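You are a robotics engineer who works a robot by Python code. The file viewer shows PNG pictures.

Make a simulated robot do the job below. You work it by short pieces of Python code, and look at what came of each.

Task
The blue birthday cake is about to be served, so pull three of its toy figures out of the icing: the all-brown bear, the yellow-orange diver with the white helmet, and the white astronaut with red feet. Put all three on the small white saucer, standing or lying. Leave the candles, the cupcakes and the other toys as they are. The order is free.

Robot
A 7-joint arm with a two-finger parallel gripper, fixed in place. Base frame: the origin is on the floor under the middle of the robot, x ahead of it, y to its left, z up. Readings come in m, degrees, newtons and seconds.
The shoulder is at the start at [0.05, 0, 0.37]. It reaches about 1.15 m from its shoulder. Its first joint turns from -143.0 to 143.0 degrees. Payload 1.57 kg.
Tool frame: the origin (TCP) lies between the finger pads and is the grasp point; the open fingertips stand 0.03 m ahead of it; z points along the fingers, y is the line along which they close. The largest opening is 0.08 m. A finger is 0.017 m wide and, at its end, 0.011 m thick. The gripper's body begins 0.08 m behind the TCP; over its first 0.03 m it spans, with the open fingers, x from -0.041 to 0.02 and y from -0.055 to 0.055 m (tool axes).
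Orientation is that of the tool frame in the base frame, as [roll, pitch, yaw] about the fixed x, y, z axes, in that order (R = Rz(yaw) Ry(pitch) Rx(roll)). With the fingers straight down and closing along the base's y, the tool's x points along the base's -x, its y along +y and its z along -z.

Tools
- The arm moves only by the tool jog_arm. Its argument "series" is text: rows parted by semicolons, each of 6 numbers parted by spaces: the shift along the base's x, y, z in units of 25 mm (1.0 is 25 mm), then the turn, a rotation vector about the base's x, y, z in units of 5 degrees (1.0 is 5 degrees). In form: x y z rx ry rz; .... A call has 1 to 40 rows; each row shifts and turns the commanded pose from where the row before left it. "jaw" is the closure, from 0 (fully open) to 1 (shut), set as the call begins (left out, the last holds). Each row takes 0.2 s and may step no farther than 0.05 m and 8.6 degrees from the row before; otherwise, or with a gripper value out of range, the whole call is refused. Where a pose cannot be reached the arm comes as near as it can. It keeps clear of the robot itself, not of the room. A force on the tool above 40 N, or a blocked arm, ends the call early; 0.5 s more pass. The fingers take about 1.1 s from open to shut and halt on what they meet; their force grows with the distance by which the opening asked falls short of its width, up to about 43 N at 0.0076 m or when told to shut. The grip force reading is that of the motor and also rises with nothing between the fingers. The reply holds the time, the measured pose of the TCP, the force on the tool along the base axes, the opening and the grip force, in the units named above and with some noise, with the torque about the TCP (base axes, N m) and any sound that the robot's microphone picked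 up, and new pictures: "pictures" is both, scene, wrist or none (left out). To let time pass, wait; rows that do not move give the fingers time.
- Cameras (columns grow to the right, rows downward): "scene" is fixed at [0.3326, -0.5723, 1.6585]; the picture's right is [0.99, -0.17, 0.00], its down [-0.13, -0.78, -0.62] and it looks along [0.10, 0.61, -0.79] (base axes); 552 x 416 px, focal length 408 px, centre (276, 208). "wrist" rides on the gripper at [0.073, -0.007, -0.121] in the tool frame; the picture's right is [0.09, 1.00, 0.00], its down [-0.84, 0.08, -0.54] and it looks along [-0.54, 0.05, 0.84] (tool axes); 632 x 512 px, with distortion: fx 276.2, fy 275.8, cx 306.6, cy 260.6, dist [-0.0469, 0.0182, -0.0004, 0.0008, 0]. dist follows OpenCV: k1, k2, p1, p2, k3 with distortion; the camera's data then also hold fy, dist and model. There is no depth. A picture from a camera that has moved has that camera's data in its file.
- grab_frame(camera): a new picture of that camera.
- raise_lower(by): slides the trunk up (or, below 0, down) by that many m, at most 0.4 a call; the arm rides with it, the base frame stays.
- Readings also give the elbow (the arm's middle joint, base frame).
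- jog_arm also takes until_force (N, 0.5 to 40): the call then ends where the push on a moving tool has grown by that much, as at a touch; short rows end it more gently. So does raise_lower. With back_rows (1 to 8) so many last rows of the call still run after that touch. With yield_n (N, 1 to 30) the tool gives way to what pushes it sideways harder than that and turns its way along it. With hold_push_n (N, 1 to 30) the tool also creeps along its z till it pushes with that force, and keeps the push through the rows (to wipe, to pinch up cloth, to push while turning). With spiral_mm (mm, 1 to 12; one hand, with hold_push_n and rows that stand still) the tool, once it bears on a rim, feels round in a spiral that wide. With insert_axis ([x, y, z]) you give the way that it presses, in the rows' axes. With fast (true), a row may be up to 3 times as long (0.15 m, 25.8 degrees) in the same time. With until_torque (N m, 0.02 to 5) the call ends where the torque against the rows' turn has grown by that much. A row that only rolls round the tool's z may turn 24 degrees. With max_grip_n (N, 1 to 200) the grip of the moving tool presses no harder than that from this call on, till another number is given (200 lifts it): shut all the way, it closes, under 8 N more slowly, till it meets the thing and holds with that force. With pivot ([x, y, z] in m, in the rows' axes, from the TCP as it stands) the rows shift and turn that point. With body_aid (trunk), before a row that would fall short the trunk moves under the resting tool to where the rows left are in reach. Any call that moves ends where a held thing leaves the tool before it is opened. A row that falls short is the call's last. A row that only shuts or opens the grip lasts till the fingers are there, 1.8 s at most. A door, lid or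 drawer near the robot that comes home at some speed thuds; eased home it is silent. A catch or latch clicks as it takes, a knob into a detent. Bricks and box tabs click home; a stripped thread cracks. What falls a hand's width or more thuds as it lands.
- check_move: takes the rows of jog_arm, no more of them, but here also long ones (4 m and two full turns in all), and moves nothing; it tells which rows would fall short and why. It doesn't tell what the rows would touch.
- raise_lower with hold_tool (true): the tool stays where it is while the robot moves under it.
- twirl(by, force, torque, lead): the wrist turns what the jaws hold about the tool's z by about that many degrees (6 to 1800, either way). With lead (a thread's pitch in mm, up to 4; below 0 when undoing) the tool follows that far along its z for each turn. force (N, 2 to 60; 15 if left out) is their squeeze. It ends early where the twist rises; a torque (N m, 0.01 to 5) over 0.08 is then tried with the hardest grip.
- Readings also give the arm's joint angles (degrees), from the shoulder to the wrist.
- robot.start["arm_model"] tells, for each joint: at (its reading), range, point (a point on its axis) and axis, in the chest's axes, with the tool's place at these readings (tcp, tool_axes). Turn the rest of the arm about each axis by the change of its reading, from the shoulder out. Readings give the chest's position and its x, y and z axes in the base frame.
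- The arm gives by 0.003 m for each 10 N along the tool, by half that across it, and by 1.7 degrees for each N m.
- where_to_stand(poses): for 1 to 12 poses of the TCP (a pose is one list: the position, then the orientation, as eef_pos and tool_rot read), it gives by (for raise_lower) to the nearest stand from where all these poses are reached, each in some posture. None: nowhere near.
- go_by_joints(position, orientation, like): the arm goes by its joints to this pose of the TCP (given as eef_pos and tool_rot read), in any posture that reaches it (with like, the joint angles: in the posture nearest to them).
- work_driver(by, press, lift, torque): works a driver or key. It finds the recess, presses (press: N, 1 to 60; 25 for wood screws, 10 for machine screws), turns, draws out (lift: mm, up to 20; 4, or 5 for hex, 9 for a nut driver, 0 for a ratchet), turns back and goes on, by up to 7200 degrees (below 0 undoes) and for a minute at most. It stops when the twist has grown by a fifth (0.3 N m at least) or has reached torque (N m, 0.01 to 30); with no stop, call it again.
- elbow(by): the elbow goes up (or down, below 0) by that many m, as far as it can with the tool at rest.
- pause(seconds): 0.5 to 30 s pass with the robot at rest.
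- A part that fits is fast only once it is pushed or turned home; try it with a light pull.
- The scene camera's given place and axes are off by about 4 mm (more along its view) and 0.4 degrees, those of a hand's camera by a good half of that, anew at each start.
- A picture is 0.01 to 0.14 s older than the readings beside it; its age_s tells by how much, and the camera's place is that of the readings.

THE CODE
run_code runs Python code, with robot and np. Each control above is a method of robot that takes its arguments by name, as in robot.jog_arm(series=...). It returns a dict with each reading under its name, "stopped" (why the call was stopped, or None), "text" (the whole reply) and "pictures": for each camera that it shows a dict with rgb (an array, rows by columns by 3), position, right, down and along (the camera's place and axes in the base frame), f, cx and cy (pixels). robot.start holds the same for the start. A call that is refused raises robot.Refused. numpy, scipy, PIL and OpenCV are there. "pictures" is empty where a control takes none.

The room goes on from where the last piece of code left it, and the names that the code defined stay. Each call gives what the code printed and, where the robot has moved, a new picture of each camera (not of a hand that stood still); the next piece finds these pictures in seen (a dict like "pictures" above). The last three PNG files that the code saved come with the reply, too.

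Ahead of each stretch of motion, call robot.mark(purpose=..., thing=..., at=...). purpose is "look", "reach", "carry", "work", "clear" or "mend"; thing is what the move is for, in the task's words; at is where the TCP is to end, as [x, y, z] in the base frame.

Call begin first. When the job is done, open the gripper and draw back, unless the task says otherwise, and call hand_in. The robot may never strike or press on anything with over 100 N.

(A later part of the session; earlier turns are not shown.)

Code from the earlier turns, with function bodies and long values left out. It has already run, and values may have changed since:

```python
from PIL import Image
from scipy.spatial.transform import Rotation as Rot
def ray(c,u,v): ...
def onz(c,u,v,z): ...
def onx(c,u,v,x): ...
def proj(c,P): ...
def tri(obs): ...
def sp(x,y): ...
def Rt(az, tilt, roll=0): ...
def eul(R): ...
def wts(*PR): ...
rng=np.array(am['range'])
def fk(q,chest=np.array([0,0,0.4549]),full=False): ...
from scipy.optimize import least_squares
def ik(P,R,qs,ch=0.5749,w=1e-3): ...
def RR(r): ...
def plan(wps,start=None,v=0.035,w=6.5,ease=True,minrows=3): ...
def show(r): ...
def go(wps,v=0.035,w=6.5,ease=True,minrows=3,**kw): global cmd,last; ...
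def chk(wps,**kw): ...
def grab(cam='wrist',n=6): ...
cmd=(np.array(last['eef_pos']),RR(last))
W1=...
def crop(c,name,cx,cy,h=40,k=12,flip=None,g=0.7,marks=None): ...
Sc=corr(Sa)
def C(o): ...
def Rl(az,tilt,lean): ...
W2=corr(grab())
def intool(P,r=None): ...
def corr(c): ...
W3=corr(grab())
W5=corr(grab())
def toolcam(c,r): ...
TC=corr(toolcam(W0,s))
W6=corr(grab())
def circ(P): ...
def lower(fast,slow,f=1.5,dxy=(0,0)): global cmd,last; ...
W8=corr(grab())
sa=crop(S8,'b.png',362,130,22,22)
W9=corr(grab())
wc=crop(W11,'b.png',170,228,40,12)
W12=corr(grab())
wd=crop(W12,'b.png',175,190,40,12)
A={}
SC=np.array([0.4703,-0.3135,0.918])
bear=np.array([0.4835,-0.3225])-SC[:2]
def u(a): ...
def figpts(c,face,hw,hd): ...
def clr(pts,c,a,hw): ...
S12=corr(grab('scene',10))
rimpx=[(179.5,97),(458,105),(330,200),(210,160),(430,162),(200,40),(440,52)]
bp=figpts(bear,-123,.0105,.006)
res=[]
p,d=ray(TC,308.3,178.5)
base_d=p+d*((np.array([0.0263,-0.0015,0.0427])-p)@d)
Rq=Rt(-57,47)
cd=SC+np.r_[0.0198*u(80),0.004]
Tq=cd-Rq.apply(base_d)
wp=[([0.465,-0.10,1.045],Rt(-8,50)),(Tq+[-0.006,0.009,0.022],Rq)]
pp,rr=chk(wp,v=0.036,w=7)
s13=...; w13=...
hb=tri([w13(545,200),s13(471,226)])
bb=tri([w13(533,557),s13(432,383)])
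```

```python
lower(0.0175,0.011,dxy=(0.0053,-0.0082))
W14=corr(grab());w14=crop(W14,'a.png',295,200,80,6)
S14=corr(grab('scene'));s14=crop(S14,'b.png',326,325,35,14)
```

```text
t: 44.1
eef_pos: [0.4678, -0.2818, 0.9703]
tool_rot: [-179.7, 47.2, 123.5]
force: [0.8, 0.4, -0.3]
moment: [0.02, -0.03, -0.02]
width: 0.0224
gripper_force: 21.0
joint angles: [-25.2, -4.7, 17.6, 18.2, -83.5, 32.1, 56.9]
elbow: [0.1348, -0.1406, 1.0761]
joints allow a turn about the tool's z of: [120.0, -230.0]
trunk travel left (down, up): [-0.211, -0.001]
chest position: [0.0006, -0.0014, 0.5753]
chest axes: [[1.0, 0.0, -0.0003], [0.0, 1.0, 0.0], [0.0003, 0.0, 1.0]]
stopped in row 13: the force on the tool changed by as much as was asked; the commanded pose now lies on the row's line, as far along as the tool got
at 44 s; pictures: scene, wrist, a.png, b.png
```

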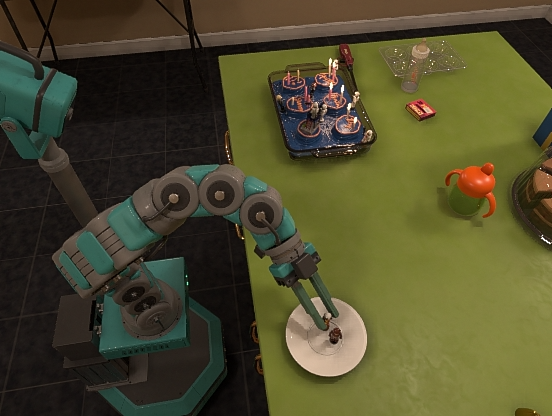

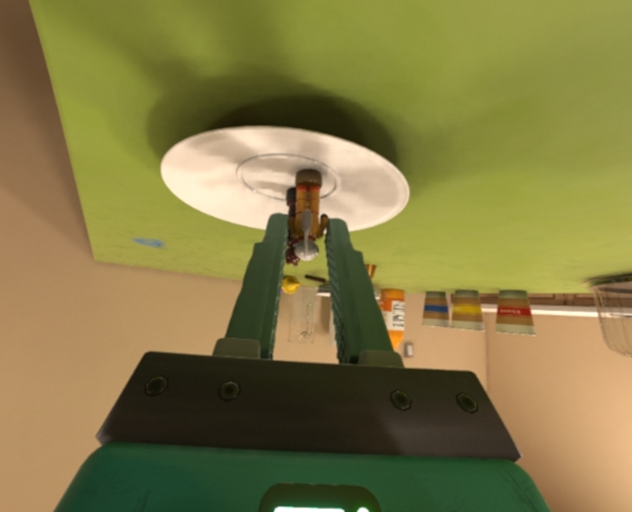

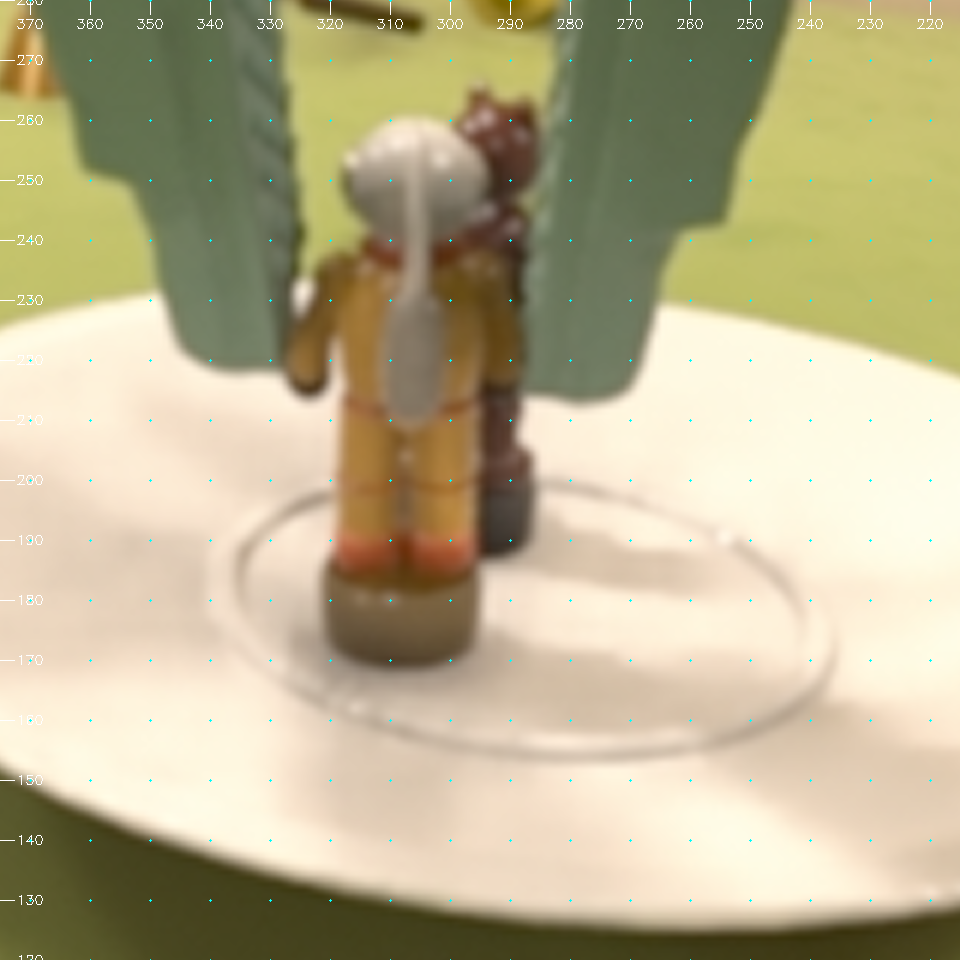

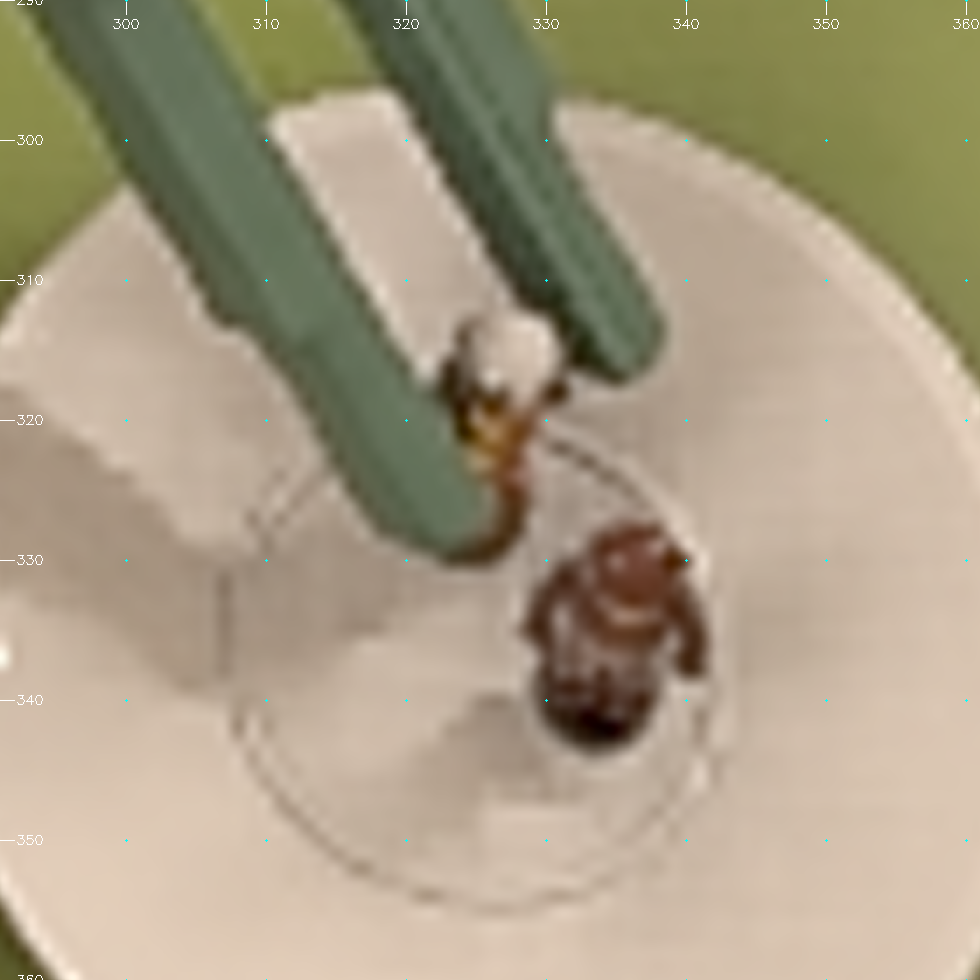

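```python
P=cmd[0].copy()
back=P+np.r_[-0.028*u(-57),0.03]
robot.mark(purpose='clear',thing='yellow-orange diver with the white helmet',at=[float(a) for a in back])
last=robot.jog_arm(series='0 0 0 0 0 0',jaw=1-0.036/0.08);print(last['width'])
go([(back,Rq)],v=0.02)
Ra=Rl(31,55,-1)
Ga=np.array([0.6822,0.1422,0.9815])
Ta=Ga-Ra.apply([0,0,0.021]);pre=Ta-Ra.apply([0,0,0.04]);print(Ta,pre)
wp=[([0.515,-0.09,1.045],Rt(-12,52)),(pre,Ra)]
pp,rr=chk(wp+[(Ta,Ra),(Ta+[.003,-.004,.045],Ra)],v=0.036,w=7)
q=last['joint angles']
for p,r in zip(pp,rr):
    q,e=ik(p,r,q);print(p,q,e,fk(q,np.array([0,0,.575]),True)[2][2:5].round(3).tolist())
nrm=np.r_[u(20),0]
for n,(X,Y) in dict(head=(682,415),headR=(765,425),shoulder=(757,552),arm=(740,680),belt=(590,668),rhand=(462,528),wr_mid=(462,420),wr_top=(432,325)).items():
    p,d=ray(*wd(X,Y));Pp=p+d*((A['head']-p)@nrm)/(d@nrm);print(n,round((Pp-A['head'])[:2]@u(110),4),round(Pp[2],4))
```

```text
0.0365
t: 46.6
eef_pos: [0.4525, -0.2581, 1.0]
tool_rot: [-179.6, 47.2, 123.5]
force: [-0.4, 1.0, -0.4]
moment: [0.02, 0.01, 0.01]
width: 0.0365
gripper_force: 0.1
joint angles: [-28.4, -4.7, 14.8, 17.2, -80.1, 33.5, 55.3]
elbow: [0.1288, -0.1177, 1.0903]
joints allow a turn about the tool's z of: [120.0, -230.0]
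trunk travel left (down, up): [-0.211, -0.001]
chest position: [0.0005, -0.0013, 0.5754]
chest axes: [[1.0, 0.0, -0.0002], [0.0, 1.0, -0.0001], [0.0002, 0.0001, 1.0]]
cmd [ 0.4526 -0.2583  1.0003] rot err [-0.3166  0.1181  0.207 ]
[0.6676 0.1332 0.9935] [0.6397 0.1159 1.0165]
18 rows every row is in reach
[ 0.4526 -0.2583  1.0003] [-27.6  -4.3  15.6  15.4 -82.   33.3  48.6] 0.0 [[0.014, -0.011, 0.859], [0.137, -0.087, 1.087], [0.195, -0.078, 1.13]]
[ 0.4543 -0.2507  1.0042] [-28.5  -4.6  15.5  15.5 -81.5  33.2  47.6] 0.0 [[0.012, -0.012, 0.858], [0.133, -0.088, 1.088], [0.19, -0.078, 1.131]]
[ 0.4587 -0.2342  1.012 ] [-30.5  -5.1  15.2  15.6 -80.5  32.9  45.2] 0.0 [[0.01, -0.015, 0.857], [0.127, -0.089, 1.09], [0.182, -0.076, 1.135]]
[ 0.4662 -0.2101  1.022 ] [-33.6  -5.8  14.9  15.6 -79.   32.6  41.6] 0.0 [[0.006, -0.02, 0.856], [0.118, -0.09, 1.092], [0.171, -0.075, 1.139]]
[ 0.4749 -0.1853  1.0304] [-36.7  -6.2  14.8  15.4 -77.6  32.1  37.8] 0.0 [[0.005, -0.024, 0.855], [0.116, -0.091, 1.093], [0.167, -0.074, 1.141]]
[ 0.4848 -0.1599  1.0371] [-39.8  -6.5  14.8  15.1 -76.2  31.7  33.8] 0.0 [[0.005, -0.028, 0.854], [0.116, -0.091, 1.093], [0.165, -0.073, 1.143]]
[ 0.4956 -0.1339  1.0419] [-42.9  -6.8  15.   14.8 -74.9  31.2  29.6] 0.0 [[0.005, -0.032, 0.854], [0.118, -0.092, 1.092], [0.165, -0.074, 1.143]]
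[ 0.5072 -0.1073  1.0445] [-45.9  -6.9  15.4  14.4 -73.8  30.7  25.2] 0.0 [[0.006, -0.035, 0.853], [0.124, -0.091, 1.09], [0.169, -0.073, 1.143]]
[ 0.5196 -0.0799  1.0449] [-49.   -6.9  16.1  13.8 -72.6  30.1  20.7] 0.0 [[0.008, -0.037, 0.853], [0.133, -0.089, 1.087], [0.178, -0.071, 1.141]]
[ 0.5337 -0.0494  1.0439] [-52.2  -6.7  16.8  13.  -71.3  29.7  16. ] 0.0 [[0.011, -0.038, 0.854], [0.145, -0.084, 1.084], [0.189, -0.067, 1.138]]
[ 0.5497 -0.0166  1.0416] [-55.8  -6.2  17.7  11.7 -69.8  29.2  10.4] 0.0 [[0.015, -0.038, 0.855], [0.161, -0.072, 1.08], [0.205, -0.058, 1.135]]
[0.5673 0.0168 1.0382] [-59.6  -5.4  18.7   9.9 -68.   29.    2.9] 0.0 [[0.021, -0.035, 0.857], [0.179, -0.054, 1.075], [0.224, -0.044, 1.13]]
[0.5863 0.0492 1.0336] [-63.2  -4.1  19.6   6.9 -64.3  29.1  -7.7] 0.0 [[0.027, -0.029, 0.859], [0.199, -0.026, 1.068], [0.245, -0.024, 1.123]]
[0.6063 0.0788 1.0279] [-61.8  -1.2  19.9   2.8 -53.1  30.5 -21.6] 0.0 [[0.036, -0.009, 0.862], [0.225, 0.016, 1.055], [0.27, 0.004, 1.11]]
[0.6272 0.1039 1.021 ] [-53.    2.8  19.1  -0.3 -34.5  33.2 -30.7] 0.0 [[0.054, 0.017, 0.861], [0.262, 0.046, 1.03], [0.302, 0.025, 1.086]]
[0.6512 0.1242 1.0083] [-43.7   6.2  17.5  -1.6 -18.4  34.8 -31.8] 0.0 [[0.074, 0.033, 0.855], [0.3, 0.057, 1.003], [0.336, 0.035, 1.061]]
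[0.6686 0.1331 0.9957] [-39.3   7.8  16.4  -2.  -12.   34.8 -30.2] 0.0 [[0.086, 0.039, 0.851], [0.318, 0.06, 0.988], [0.354, 0.039, 1.047]]
[0.6703 0.1315 1.0196] [-21.2   9.5   9.4  -2.2   6.1  36.1 -21.9] 0.0 [[0.107, 0.03, 0.845], [0.337, 0.036, 0.987], [0.367, 0.022, 1.051]]
[0.6706 0.1292 1.0385] [ -5.1   9.8   3.2  -2.   21.3  35.6 -14.7] 0.0055 [[0.115, 0.013, 0.844], [0.342, 0.006, 0.992], [0.368, 0.0, 1.059]]
head 0.0005 0.9882
headR -0.0057 0.9888
shoulder -0.0065 0.9782
arm -0.0066 0.9674
belt 0.0045 0.9654
rhand 0.0158 0.9747
wr_mid 0.017 0.9839
wr_top 0.0204 0.9915
at 47 s; pictures: scene, wrist
```

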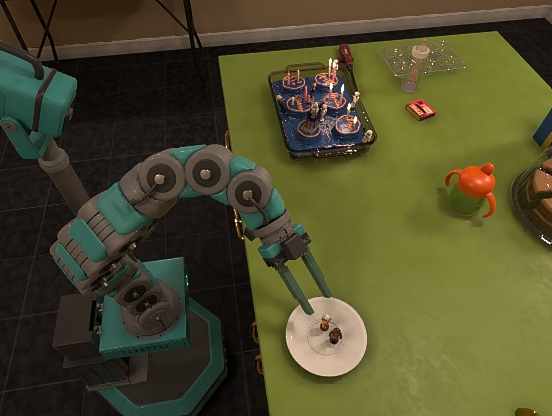

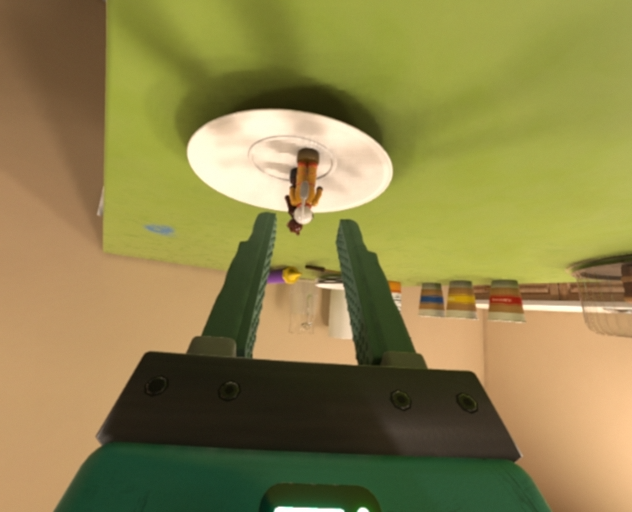

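```python
D=[([-39.7,-1.1,-6.7,18.0,14.4,36.9,44.1],[0.2561,0.28,0.7376+.12],[0.0854,0.1107,0.9831+.12]),
([-76.0,1.0,5.5,12.6,-41.5,27.7,29.8],[0.41,0.39,1.0491],[0.1321,0.098,1.1162]),
([-70.9,3.4,5.2,14.5,-47.0,23.1,16.3],[0.4745,0.4415,0.9961],[0.1597,0.1556,1.089]),
([-36.6,-7.1,20.9,13.1,-84.9,32.4,23.3],[0.4706,-0.3129,0.9987],[0.1215,-0.1978,1.0619]),
([-63.8,-9.9,13.1,19.4,-54.3,28.5,23.3],[0.4257,0.1044,1.0356],[0.1135,-0.1403,1.0814]),
([-64.8,-10.9,25.7,19.2,-64.5,25.1,2.0],[0.4899,0.1427,0.991],[0.2078,-0.1672,1.0215]),
([-28.1,-4.5,16.2,17.0,-82.5,33.0,54.7],[0.4629,-0.2715,0.9923],[0.1359,-0.1273,1.0848])]
chain=[(0,[0,0,-1])]+[(1,[0,1,0])]*3+[(2,[1,0,0])]*2+[(3,[0,1,0])]*4+[(4,[0,0,1])]+[(5,[0,1,0])]*3+[(6,[0,0,1])]
def fk2(q,L):
    p=np.array([0.05,0,0.49]);R=np.eye(3);pts=[]
    for (j,a),l in zip(chain,L):
        pts.append(p);R=R@Rot.from_rotvec(np.array(a)*np.radians(q[j])).as_matrix();p=p+R[:,2]*l
    return p,R,np.array(pts)
L0=np.array([.085]+[.072]*9+[.06]*4+[.155])
def res(L): return np.concatenate([np.r_[fk2(q,L)[0]-t,fk2(q,L)[2][9]-e] for q,t,e in D]+[(L-L0)*0.05])
r=least_squares(res,L0);LL=r.x;print(LL,np.abs(r.fun).max())
def ik2(P,R,qs,w=1e-2):
    qs=np.clip(np.array(qs,float),rng[:,0]+.01,rng[:,1]-.01)
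    def f(q):
        p,Rm,_=fk2(q,LL);return np.r_[(p-P)*10,(Rot.from_matrix(Rm)*R.inv()).as_rotvec()*2,w*np.radians(q-qs)]
    r=least_squares(f,qs,bounds=(rng[:,0],rng[:,1]),max_nfev=60);return r.x.round(1),round(float(np.linalg.norm(r.fun[:6])/10),4)
def sim(pp,rr):
    q=last['joint angles']
    for p,r in zip(pp,rr):
        q,e=ik2(p,r,q);pts=fk2(q,LL)[2]
        dd=np.hypot(np.maximum(0.348-pts[:,0],0),np.maximum(pts[:,2]-0.91,0))
        print(p,q,e,'elbow',pts[9].round(3),'clear',dd.min().round(3))
sim(pp,rr)
```

```text
[0.0847 0.0687 0.0696 0.0746 0.0786 0.0644 0.0732 0.0763 0.0698 0.0744
 0.0624 0.073  0.0681 0.0616 0.1566] 0.00230180282104242
[ 0.4526 -0.2583  1.0003] [-28.5  -4.7  14.8  17.1 -80.   33.6  55.2] 0.0 elbow [ 0.126 -0.117  1.09 ] clear 0.197
[ 0.4543 -0.2507  1.0042] [-29.4  -4.9  14.6  17.1 -79.5  33.4  54.1] 0.0 elbow [ 0.122 -0.117  1.091] clear 0.201
[ 0.4587 -0.2342  1.012 ] [-31.3  -5.3  14.4  17.2 -78.4  33.   51.7] 0.0 elbow [ 0.118 -0.117  1.092] clear 0.207
[ 0.4662 -0.2101  1.022 ] [-34.   -5.9  14.1  17.2 -76.8  32.5  48.3] 0.0 elbow [ 0.11  -0.12   1.093] clear 0.216
[ 0.4749 -0.1853  1.0304] [-36.7  -6.3  13.9  17.1 -75.2  31.9  44.8] 0.0 elbow [ 0.106 -0.122  1.094] clear 0.224
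[ 0.4848 -0.1599  1.0371] [-39.3  -6.5  14.   17.1 -73.8  31.2  41.2] 0.0 elbow [ 0.108 -0.123  1.093] clear 0.226
[ 0.4956 -0.1339  1.0419] [-41.9  -6.7  14.2  16.9 -72.4  30.4  37.7] 0.0 elbow [ 0.111 -0.126  1.093] clear 0.232
[ 0.5072 -0.1073  1.0445] [-44.4  -6.9  14.7  16.9 -71.2  29.6  34. ] 0.0 elbow [ 0.117 -0.129  1.09 ] clear 0.232
[ 0.5196 -0.0799  1.0449] [-46.8  -6.9  15.4  16.7 -70.1  28.8  30.5] 0.0 elbow [ 0.127 -0.131  1.087] clear 0.231
[ 0.5337 -0.0494  1.0439] [-49.3  -6.7  16.2  16.4 -68.9  28.   27.3] 0.0 elbow [ 0.141 -0.129  1.085] clear 0.229
[ 0.5497 -0.0166  1.0416] [-52.1  -6.4  17.1  15.9 -67.6  27.2  23.7] 0.0 elbow [ 0.157 -0.126  1.082] clear 0.227
[0.5673 0.0168 1.0382] [-55.   -5.9  18.3  15.3 -66.5  26.4  19.4] 0.0 elbow [ 0.178 -0.119  1.077] clear 0.221
[0.5863 0.0492 1.0336] [-58.3  -5.2  19.6  14.3 -65.3  25.6  14.1] 0.0 elbow [ 0.202 -0.109  1.071] clear 0.216
[0.6063 0.0788 1.0279] [-62.2  -4.6  21.1  12.9 -63.9  25.1   7.5] 0.0 elbow [ 0.225 -0.101  1.064] clear 0.197
[0.6272 0.1039 1.021 ] [-66.9  -3.8  22.7  11.  -62.2  24.8  -0.9] 0.0 elbow [ 0.251 -0.087  1.055] clear 0.174
[0.6512 0.1242 1.0083] [-70.7  -2.8  24.2   9.1 -60.6  24.5  -7.6] 0.0 elbow [ 0.275 -0.069  1.045] clear 0.154
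[0.6686 0.1331 0.9957] [-71.7  -2.   25.1   8.3 -60.2  24.   -9.4] 0.0 elbow [ 0.287 -0.057  1.038] clear 0.142
[0.6703 0.1315 1.0196] [-75.9  -0.5  23.8   4.9 -57.   25.9 -15.2] 0.0 elbow [ 0.288 -0.033  1.049] clear 0.146
[0.6706 0.1292 1.0385] [-76.5   2.7  22.5   0.4 -49.   28.4 -23.3] 0.0 elbow [0.289 0.006 1.056] clear 0.147
at 47 s; pictures: none, as the robot has not moved
```

```python
Ra=Rl(31,55,0)
Ga=np.array([0.6805,0.1438,0.9825])
Ta=Ga-Ra.apply([0,0,0.021]);pre=Ta-Ra.apply([0,0,0.04]);print(Ta,pre)
wp=[([0.515,-0.09,1.045],Rt(-12,52)),(pre,Ra)]
robot.mark(purpose='reach',thing='white astronaut with red feet',at=[float(a) for a in Ta])
go(wp,v=0.034,w=6.5)
W15=corr(grab());w15=crop(W15,'a.png',315,205,65,8)
S15=corr(grab('scene'));s15=crop(S15,'b.png',356,132,28,18)
```

```text
[0.6658 0.1349 0.9945] [0.6377 0.1181 1.0175]
t: 50.9
eef_pos: [0.6379, 0.1198, 1.0166]
tool_rot: [-179.9, 55.0, -148.7]
force: [0.2, 0.2, -0.5]
moment: [-0.02, -0.03, -0.01]
width: 0.0365
gripper_force: 0.0
joint angles: [-70.2, -3.4, 23.5, 9.8, -61.6, 24.9, -6.5]
elbow: [0.2625, -0.0787, 1.05]
joints allow a turn about the tool's z of: [190.0, -180.0]
trunk travel left (down, up): [-0.211, -0.001]
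chest position: [0.0018, 0.001, 0.5739]
chest axes: [[1.0, 0.0001, -0.0011], [-0.0001, 1.0, -0.0007], [0.0011, 0.0007, 1.0]]
cmd [0.6377 0.1181 1.0175] rot err [-0.0491 -0.0297  0.2181]
at 51 s; pictures: scene, wrist, a.png, b.png
```

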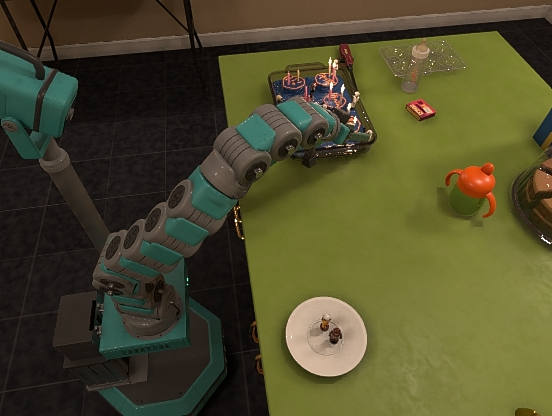

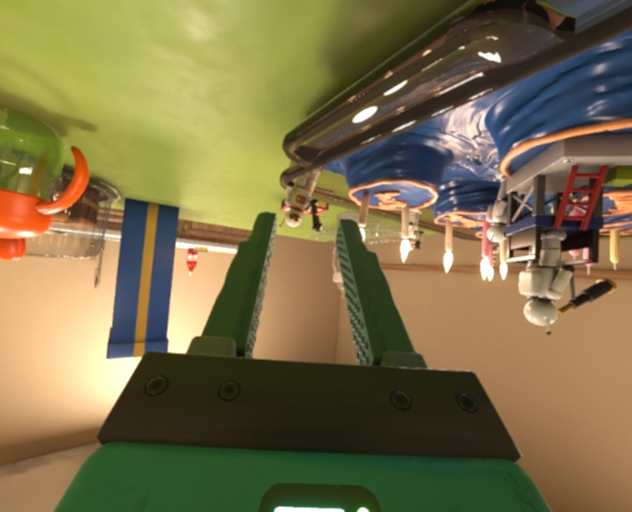

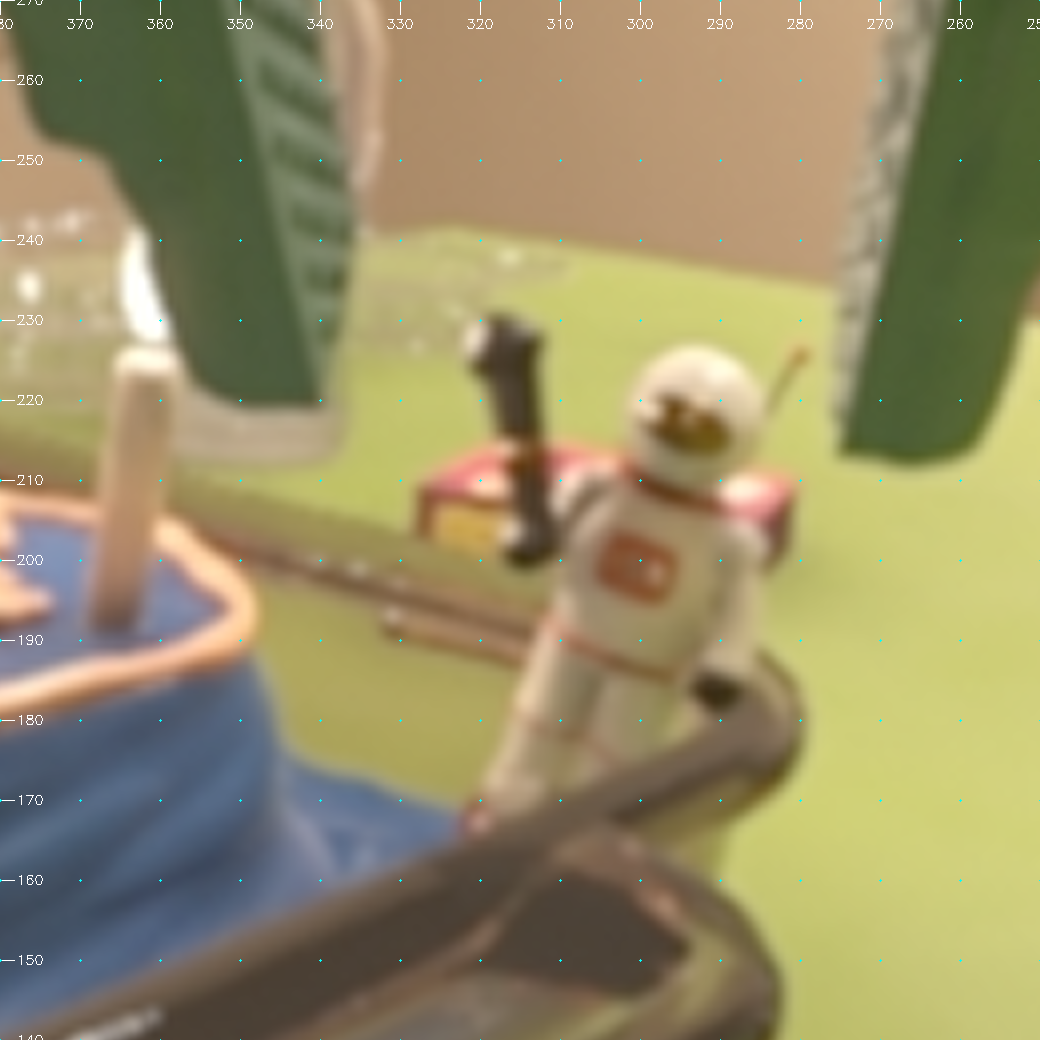

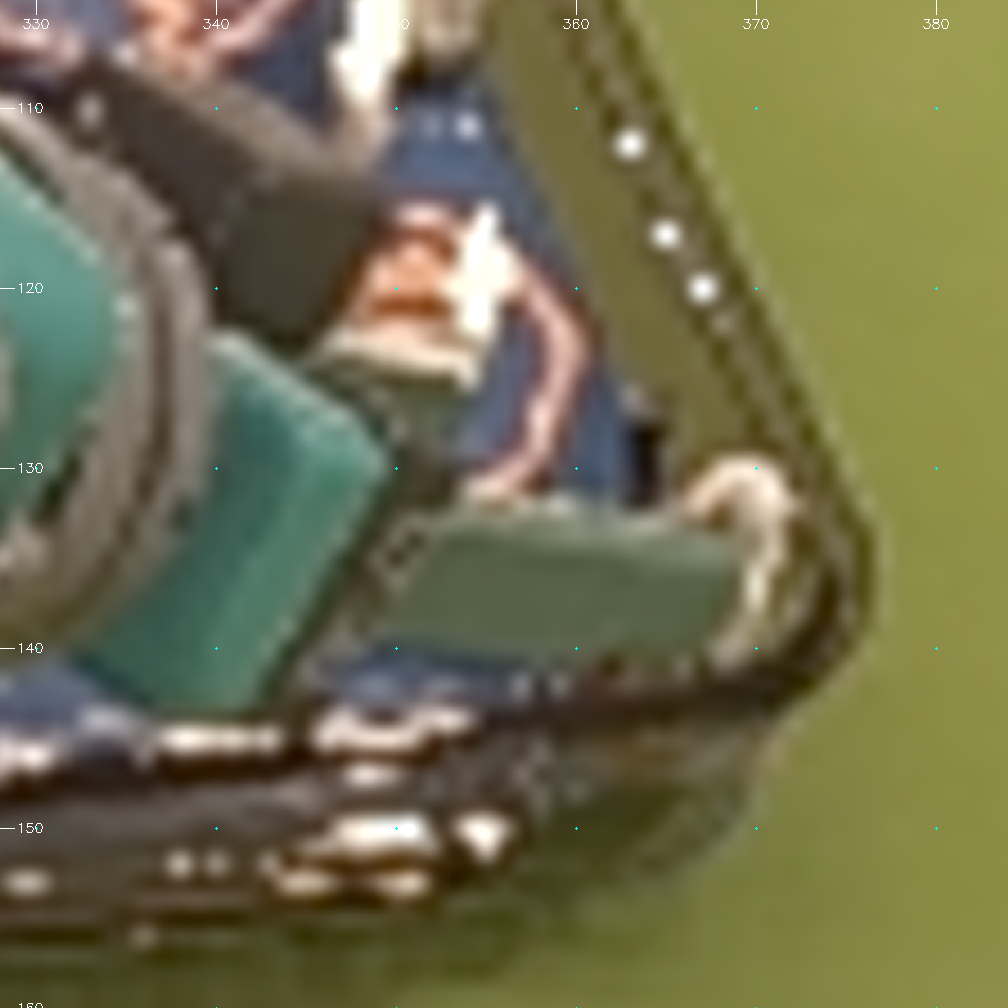

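```python
for n,o in [('head',[w15(697,415),wc(727,330),wd(682,415),sa(640,530)]),
 ('patch',[w15(637,568),wc(657,483),wd(613,572),sa(570,622)]),
 ('lhand',[w15(717,690),wc(742,623),wd(695,715)]),
 ('rhand',[w15(527,543),wc(527,445),wd(490,532),sa(515,590)]),
 ('wrench',[w15(505,340),wc(500,232),wd(468,320),sa(515,415)]),
 ('antenna',[w15(799,355),wc(850,268),wd(806,367)]),
 ('candle top',[w15(143,362),wc(97,238),wd(75,308),sa(310,325)])]:
    X,e=tri(o);A[n]=X;print(n,X,e,intool(X),'wrist only',intool(tri(o[:3])[0]))
nrm=np.r_[u(25),0]
for n,(X,Y,f) in dict(head=(697,415,0),headR=(765,420,0),shoulder=(762,545,0),arm=(753,640,-.002),hand=(740,692,-.005),belt=(618,650,-.002),knees=(580,738,0),rhand=(503,540,-.006),wr_mid=(505,460,-.006),wr_top=(467,340,-.006),ant=(805,355,0),rim=(700,735,-.015),candleR=(175,365,-.006)).items():
    p,d=ray(*w15(X,Y));Pp=p+d*((A['head']+f*nrm-p)@nrm)/(d@nrm);print(n,Pp,intool(Pp))
print(proj(W15,np.array(last['eef_pos'])+RR(last).apply([[.0085,.01825,.03],[.0085,-.01825,.03]])),w15(322,405)[1:],w15(840,457)[1:])
```

```text
head [0.6854 0.1384 0.989 ] [0.0022, 0.0012, 0.0011, 0.0016] [-0.0062 -0.0087  0.057 ] wrist only [-0.0106 -0.0105  0.0662]
patch [0.68   0.1399 0.9758] [0.0022, 0.0009, 0.0012, 0.001] [ 0.0068 -0.0046  0.0614] wrist only [ 0.003  -0.0061  0.0703]
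lhand [0.6936 0.137  0.9631] [0.001, 0.0006, 0.0016] [ 0.0115 -0.0141  0.077 ] wrist only [ 0.0115 -0.0141  0.077 ]
rhand [0.6753 0.1478 0.9768] [0.0022, 0.0006, 0.0013, 0.0013] [0.0059 0.0046 0.0609] wrist only [0.0019 0.0041 0.069 ]
wrench [0.6749 0.1527 0.9945] [0.0026, 0.0011, 0.0012, 0.0021] [-0.0098  0.009   0.0526] wrist only [-0.0143  0.0078  0.0616]
antenna [0.6986 0.1342 0.9936] [0.0013, 0.0002, 0.0015] [-0.0152 -0.0191  0.0618] wrist only [-0.0152 -0.0191  0.0618]
candle top [0.6593 0.1795 0.9893] [0.0021, 0.0007, 0.0011, 0.0007] [-0.0059  0.04    0.056 ] wrist only [-0.009   0.0402  0.0619]
head [0.6862 0.1368 0.9903] [-0.0072 -0.0105  0.0561]
headR [0.6887 0.1314 0.9905] [-0.007  -0.0164  0.0555]
shoulder [0.689  0.1308 0.9795] [ 0.0021 -0.017   0.0617]
arm [0.6872 0.13   0.9716] [ 0.0097 -0.0168  0.0646]
hand [0.6842 0.1292 0.9679] [ 0.0144 -0.0159  0.0644]
belt [0.6822 0.1405 0.9693] [ 0.0108 -0.0052  0.067 ]
knees [0.6828 0.1441 0.9604] [ 0.0168 -0.0024  0.074 ]
rhand [0.6743 0.1481 0.9789] [0.0046 0.0054 0.0591]
wr_mid [0.6741 0.1484 0.9858] [-0.0011  0.0057  0.0552]
wr_top [0.6724 0.1521 0.9958] [-0.0096  0.0098  0.0498]
ant [0.69   0.1287 0.9965] [-0.0117 -0.0194  0.0518]
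rim [0.6742 0.127  0.9671] [ 0.0206 -0.0126  0.0569]
candleR [0.6614 0.1757 0.991 ] [-0.0072  0.0356  0.0549]
[[340.8821 216.0281]
 [279.4456 210.7832]] (339.75, 219.375) (275.0, 212.875)
at 51 s; pictures: none, as the robot has not moved
```

```python
go([(cmd[0]+Ra.apply([0.0005,-0.0028,0.012]),Ra),(cmd[0]+Ra.apply([0.0017,-0.0033,0.039]),Ra)],v=0.008,until_force=4)
W16=corr(grab());w16=crop(W16,'a.png',315,225,70,7)
```

```text
t: 53.0
eef_pos: [0.6664, 0.1318, 0.992]
tool_rot: [-179.9, 55.0, -148.7]
force: [0.4, 0.3, 0.2]
moment: [-0.01, -0.01, -0.02]
width: 0.0365
gripper_force: 0.0
joint angles: [-70.4, -2.2, 25.1, 9.1, -60.9, 23.7, -8.7]
elbow: [0.2877, -0.0649, 1.0403]
joints allow a turn about the tool's z of: [190.0, -170.0]
trunk travel left (down, up): [-0.211, -0.001]
chest position: [0.002, 0.0011, 0.5739]
chest axes: [[1.0, 0.0, -0.0014], [0.0, 1.0, -0.0009], [0.0014, 0.0009, 1.0]]
cmd [0.6659 0.1312 0.9937] rot err [-0.0491 -0.0297  0.2181]
at 53 s; pictures: scene, wrist, a.png
```

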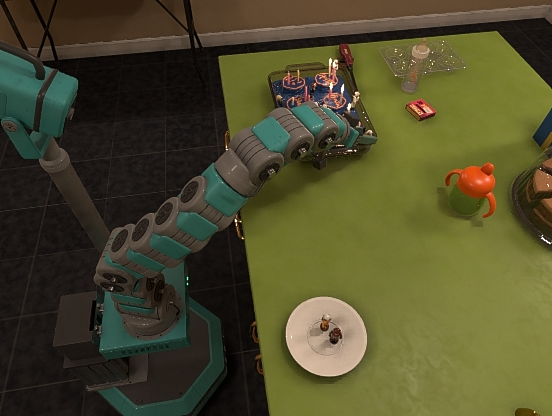

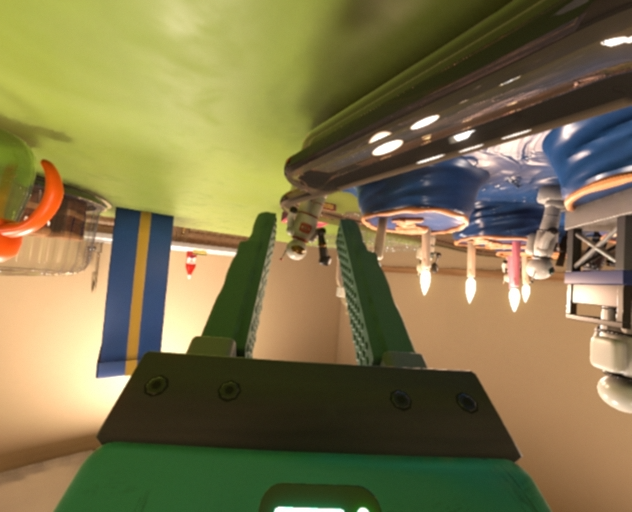

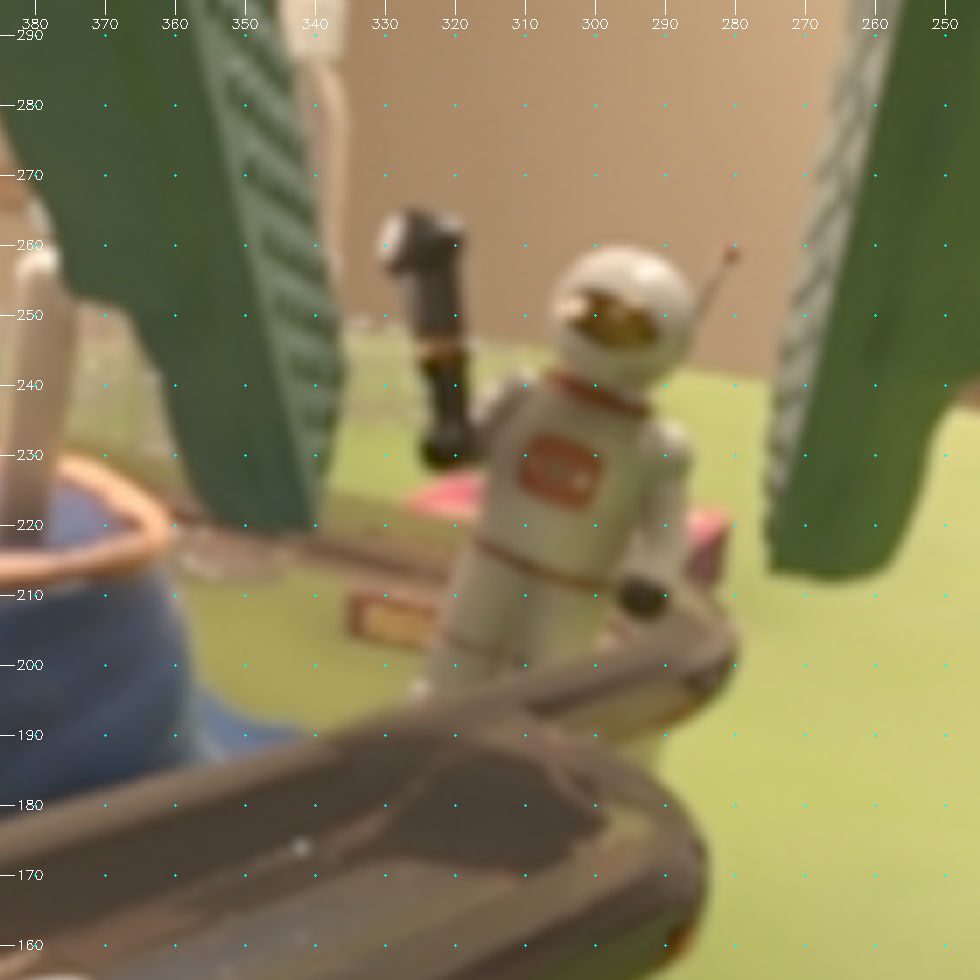

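```python
last=robot.jog_arm(series='0 0 0 0 0 0',jaw=1,max_grip_n=20);print(last['text'])
W17=corr(grab());w17=crop(W17,'a.png',315,225,70,7)
```

```text
t: 54.7
eef_pos: [0.666, 0.1323, 0.9925]
tool_rot: [-179.7, 55.0, -148.6]
force: [-0.2, 0.1, 0.8]
mean force: [0.19, -0.03, -0.09]
moment: [-0.02, 0.02, 0.02]
width: 0.022
gripper_force: 16.1
joint angles: [-70.1, -2.3, 25.1, 9.3, -61.0, 23.6, -8.4]
elbow: [0.2835, -0.0604, 1.0385]
joints allow a turn about the tool's z of: [190.0, -170.0]
trunk travel left (down, up): [-0.211, -0.001]
chest position: [0.002, 0.0011, 0.5739]
chest axes: [[1.0, 0.0, -0.0013], [0.0, 1.0, -0.0009], [0.0013, 0.0009, 1.0]]
at 55 s; pictures: scene, wrist, a.png
```

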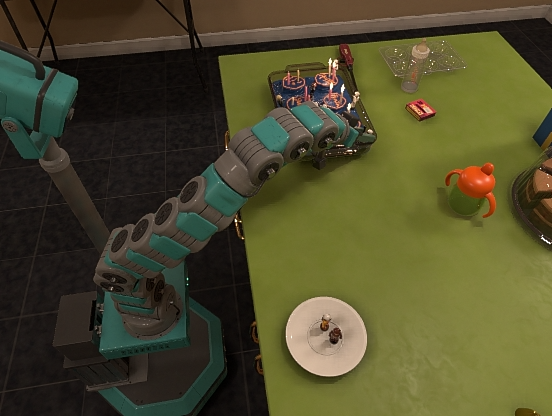

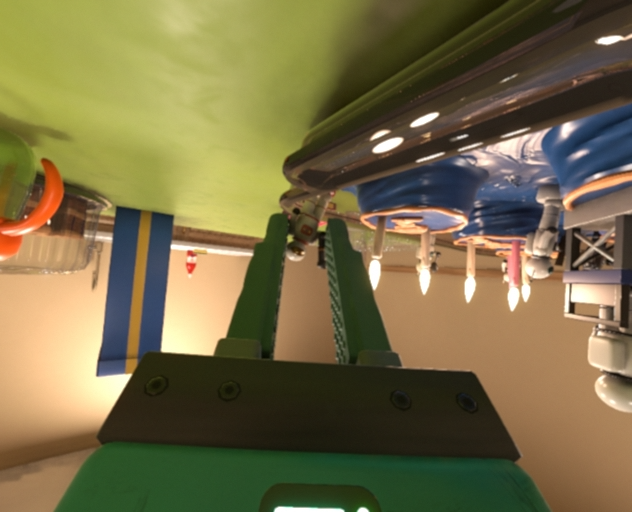

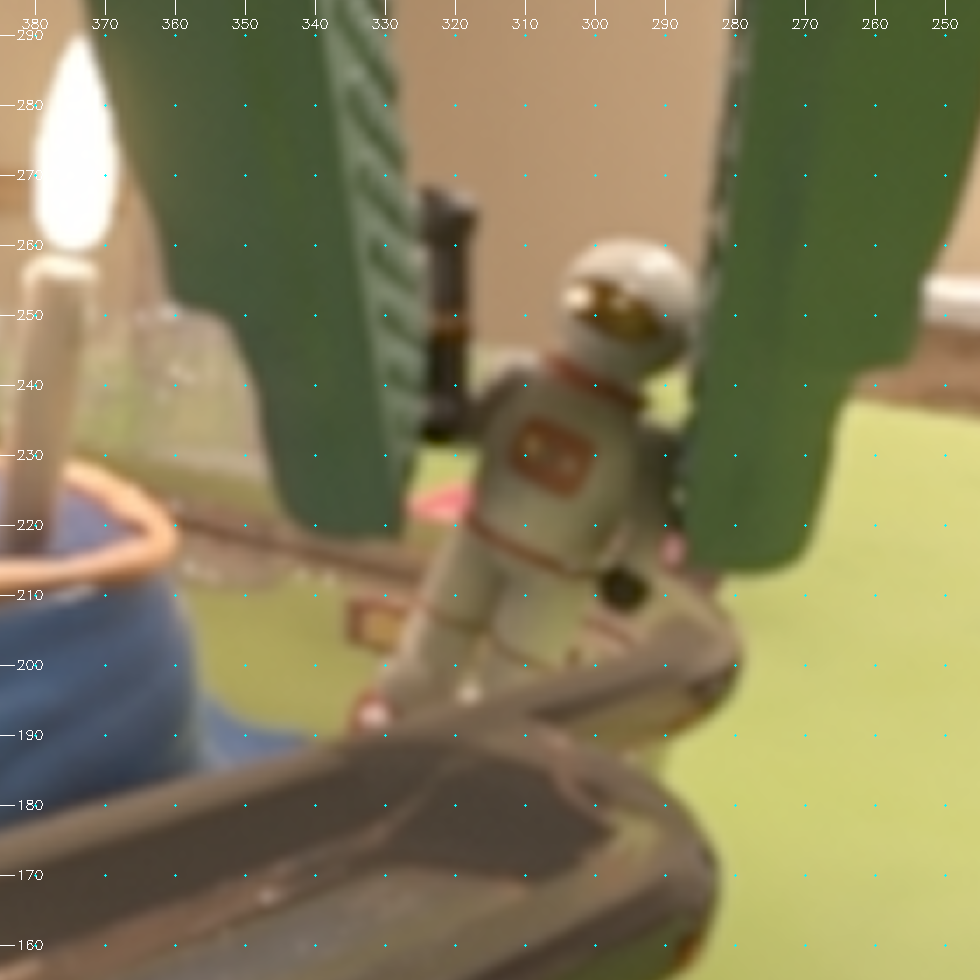

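```python
P=cmd[0].copy()
robot.mark(purpose='work',thing='white astronaut with red feet',at=[float(a) for a in P+[.001,-.003,.042]])
go([(P+[.001,-.002,.012],Ra),(P+[.001,-.003,.042],Ra)],v=0.005)
W18=corr(grab());w18=crop(W18,'a.png',315,220,65,8)
S18=corr(grab('scene'));s18=crop(S18,'b.png',362,128,28,18)
```

```text
t: 57.3
eef_pos: [0.6676, 0.129, 1.0342]
tool_rot: [-179.6, 55.1, -148.5]
force: [-0.2, 0.0, 0.5]
moment: [-0.01, 0.0, -0.02]
width: 0.022
gripper_force: 17.1
joint angles: [-76.8, 0.5, 22.7, 3.2, -55.1, 26.9, -18.6]
elbow: [0.2836, -0.0179, 1.0553]
joints allow a turn about the tool's z of: [200.0, -170.0]
trunk travel left (down, up): [-0.211, -0.001]
chest position: [0.002, 0.0013, 0.5739]
chest axes: [[1.0, 0.0, -0.0013], [0.0, 1.0, -0.0011], [0.0013, 0.0011, 1.0]]
cmd [0.6669 0.1282 1.0357] rot err [-0.144  -0.2044  0.1721]
at 57 s; pictures: scene, wrist, a.png, b.png
```

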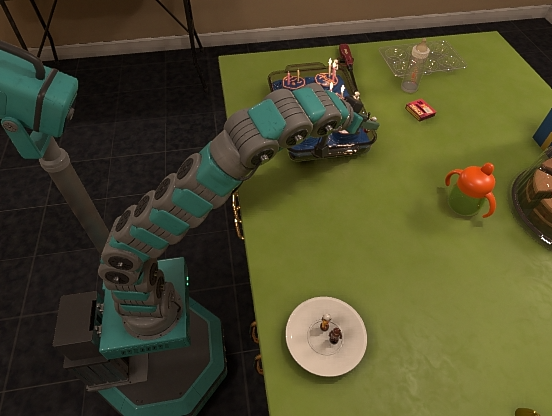

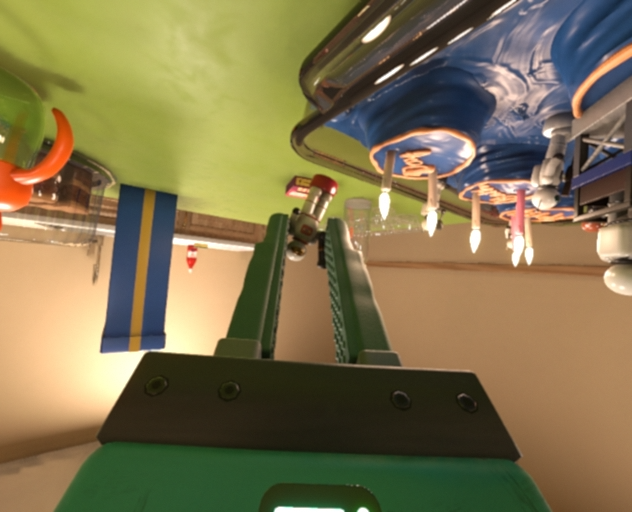

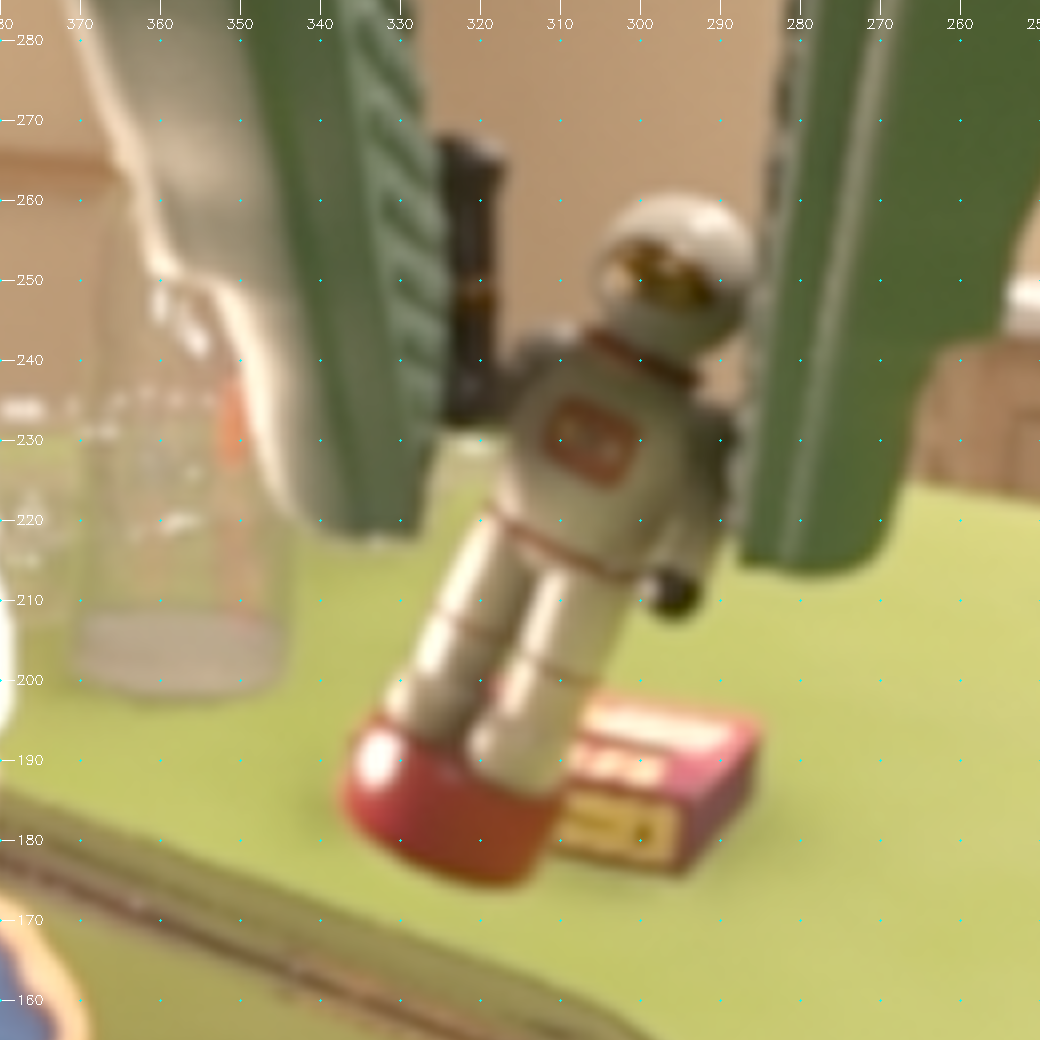

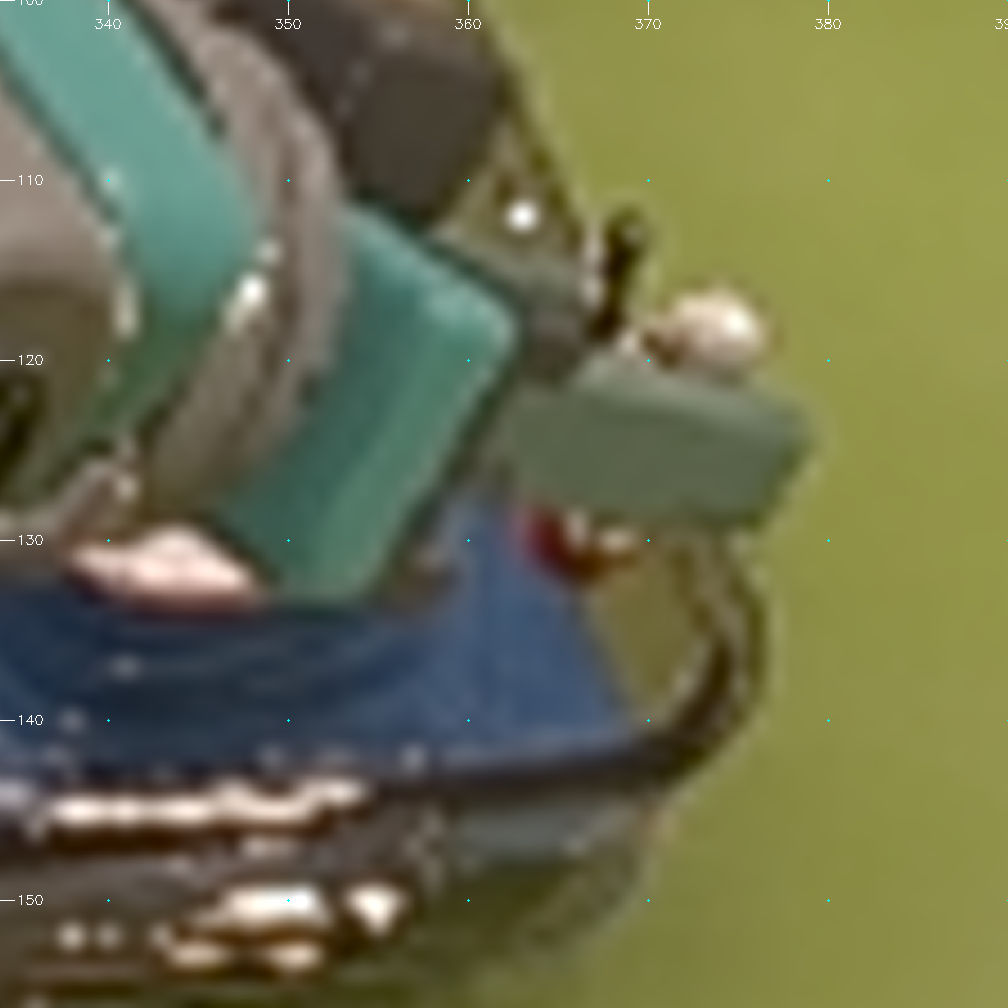

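```python
hA=tri([w18(675,277),s18(718,332)]);bA=tri([w18(452,805),s18(580,535)]);print(hA,bA,intool(hA[0]),intool(bA[0]))
far=tri([(corr(W1),242,235.5),(W5,213.5,181),(Sc,*sp(760,112))]);print(far)
F=far[0]+[-.003,-.003,-0.03]
tiles=[]
for c in[Sc,corr(W1),W2,W3,W5,W8,W9,W12,W15,W16,W18,S18]:
    uv=proj(c,F);crop(c,'t.png',uv[0],uv[1],20,8,g=0.9);tiles.append(np.array(Image.open('t.png')))
Image.fromarray(np.vstack([np.hstack(tiles[i:i+4]) for i in(0,4,8)])).save('t.png')
```

```text
(array([0.6872, 0.1356, 1.034 ]), [0.0007, 0.0007]) (array([0.6785, 0.1452, 0.9933]), [0.0, 0.0]) [-0.0114 -0.0045  0.0167] [0.0233 0.0084 0.0379]
(array([0.6818, 0.4491, 0.9895]), [0.0005, 0.0024, 0.0028])
at 57 s; pictures: t.png
```

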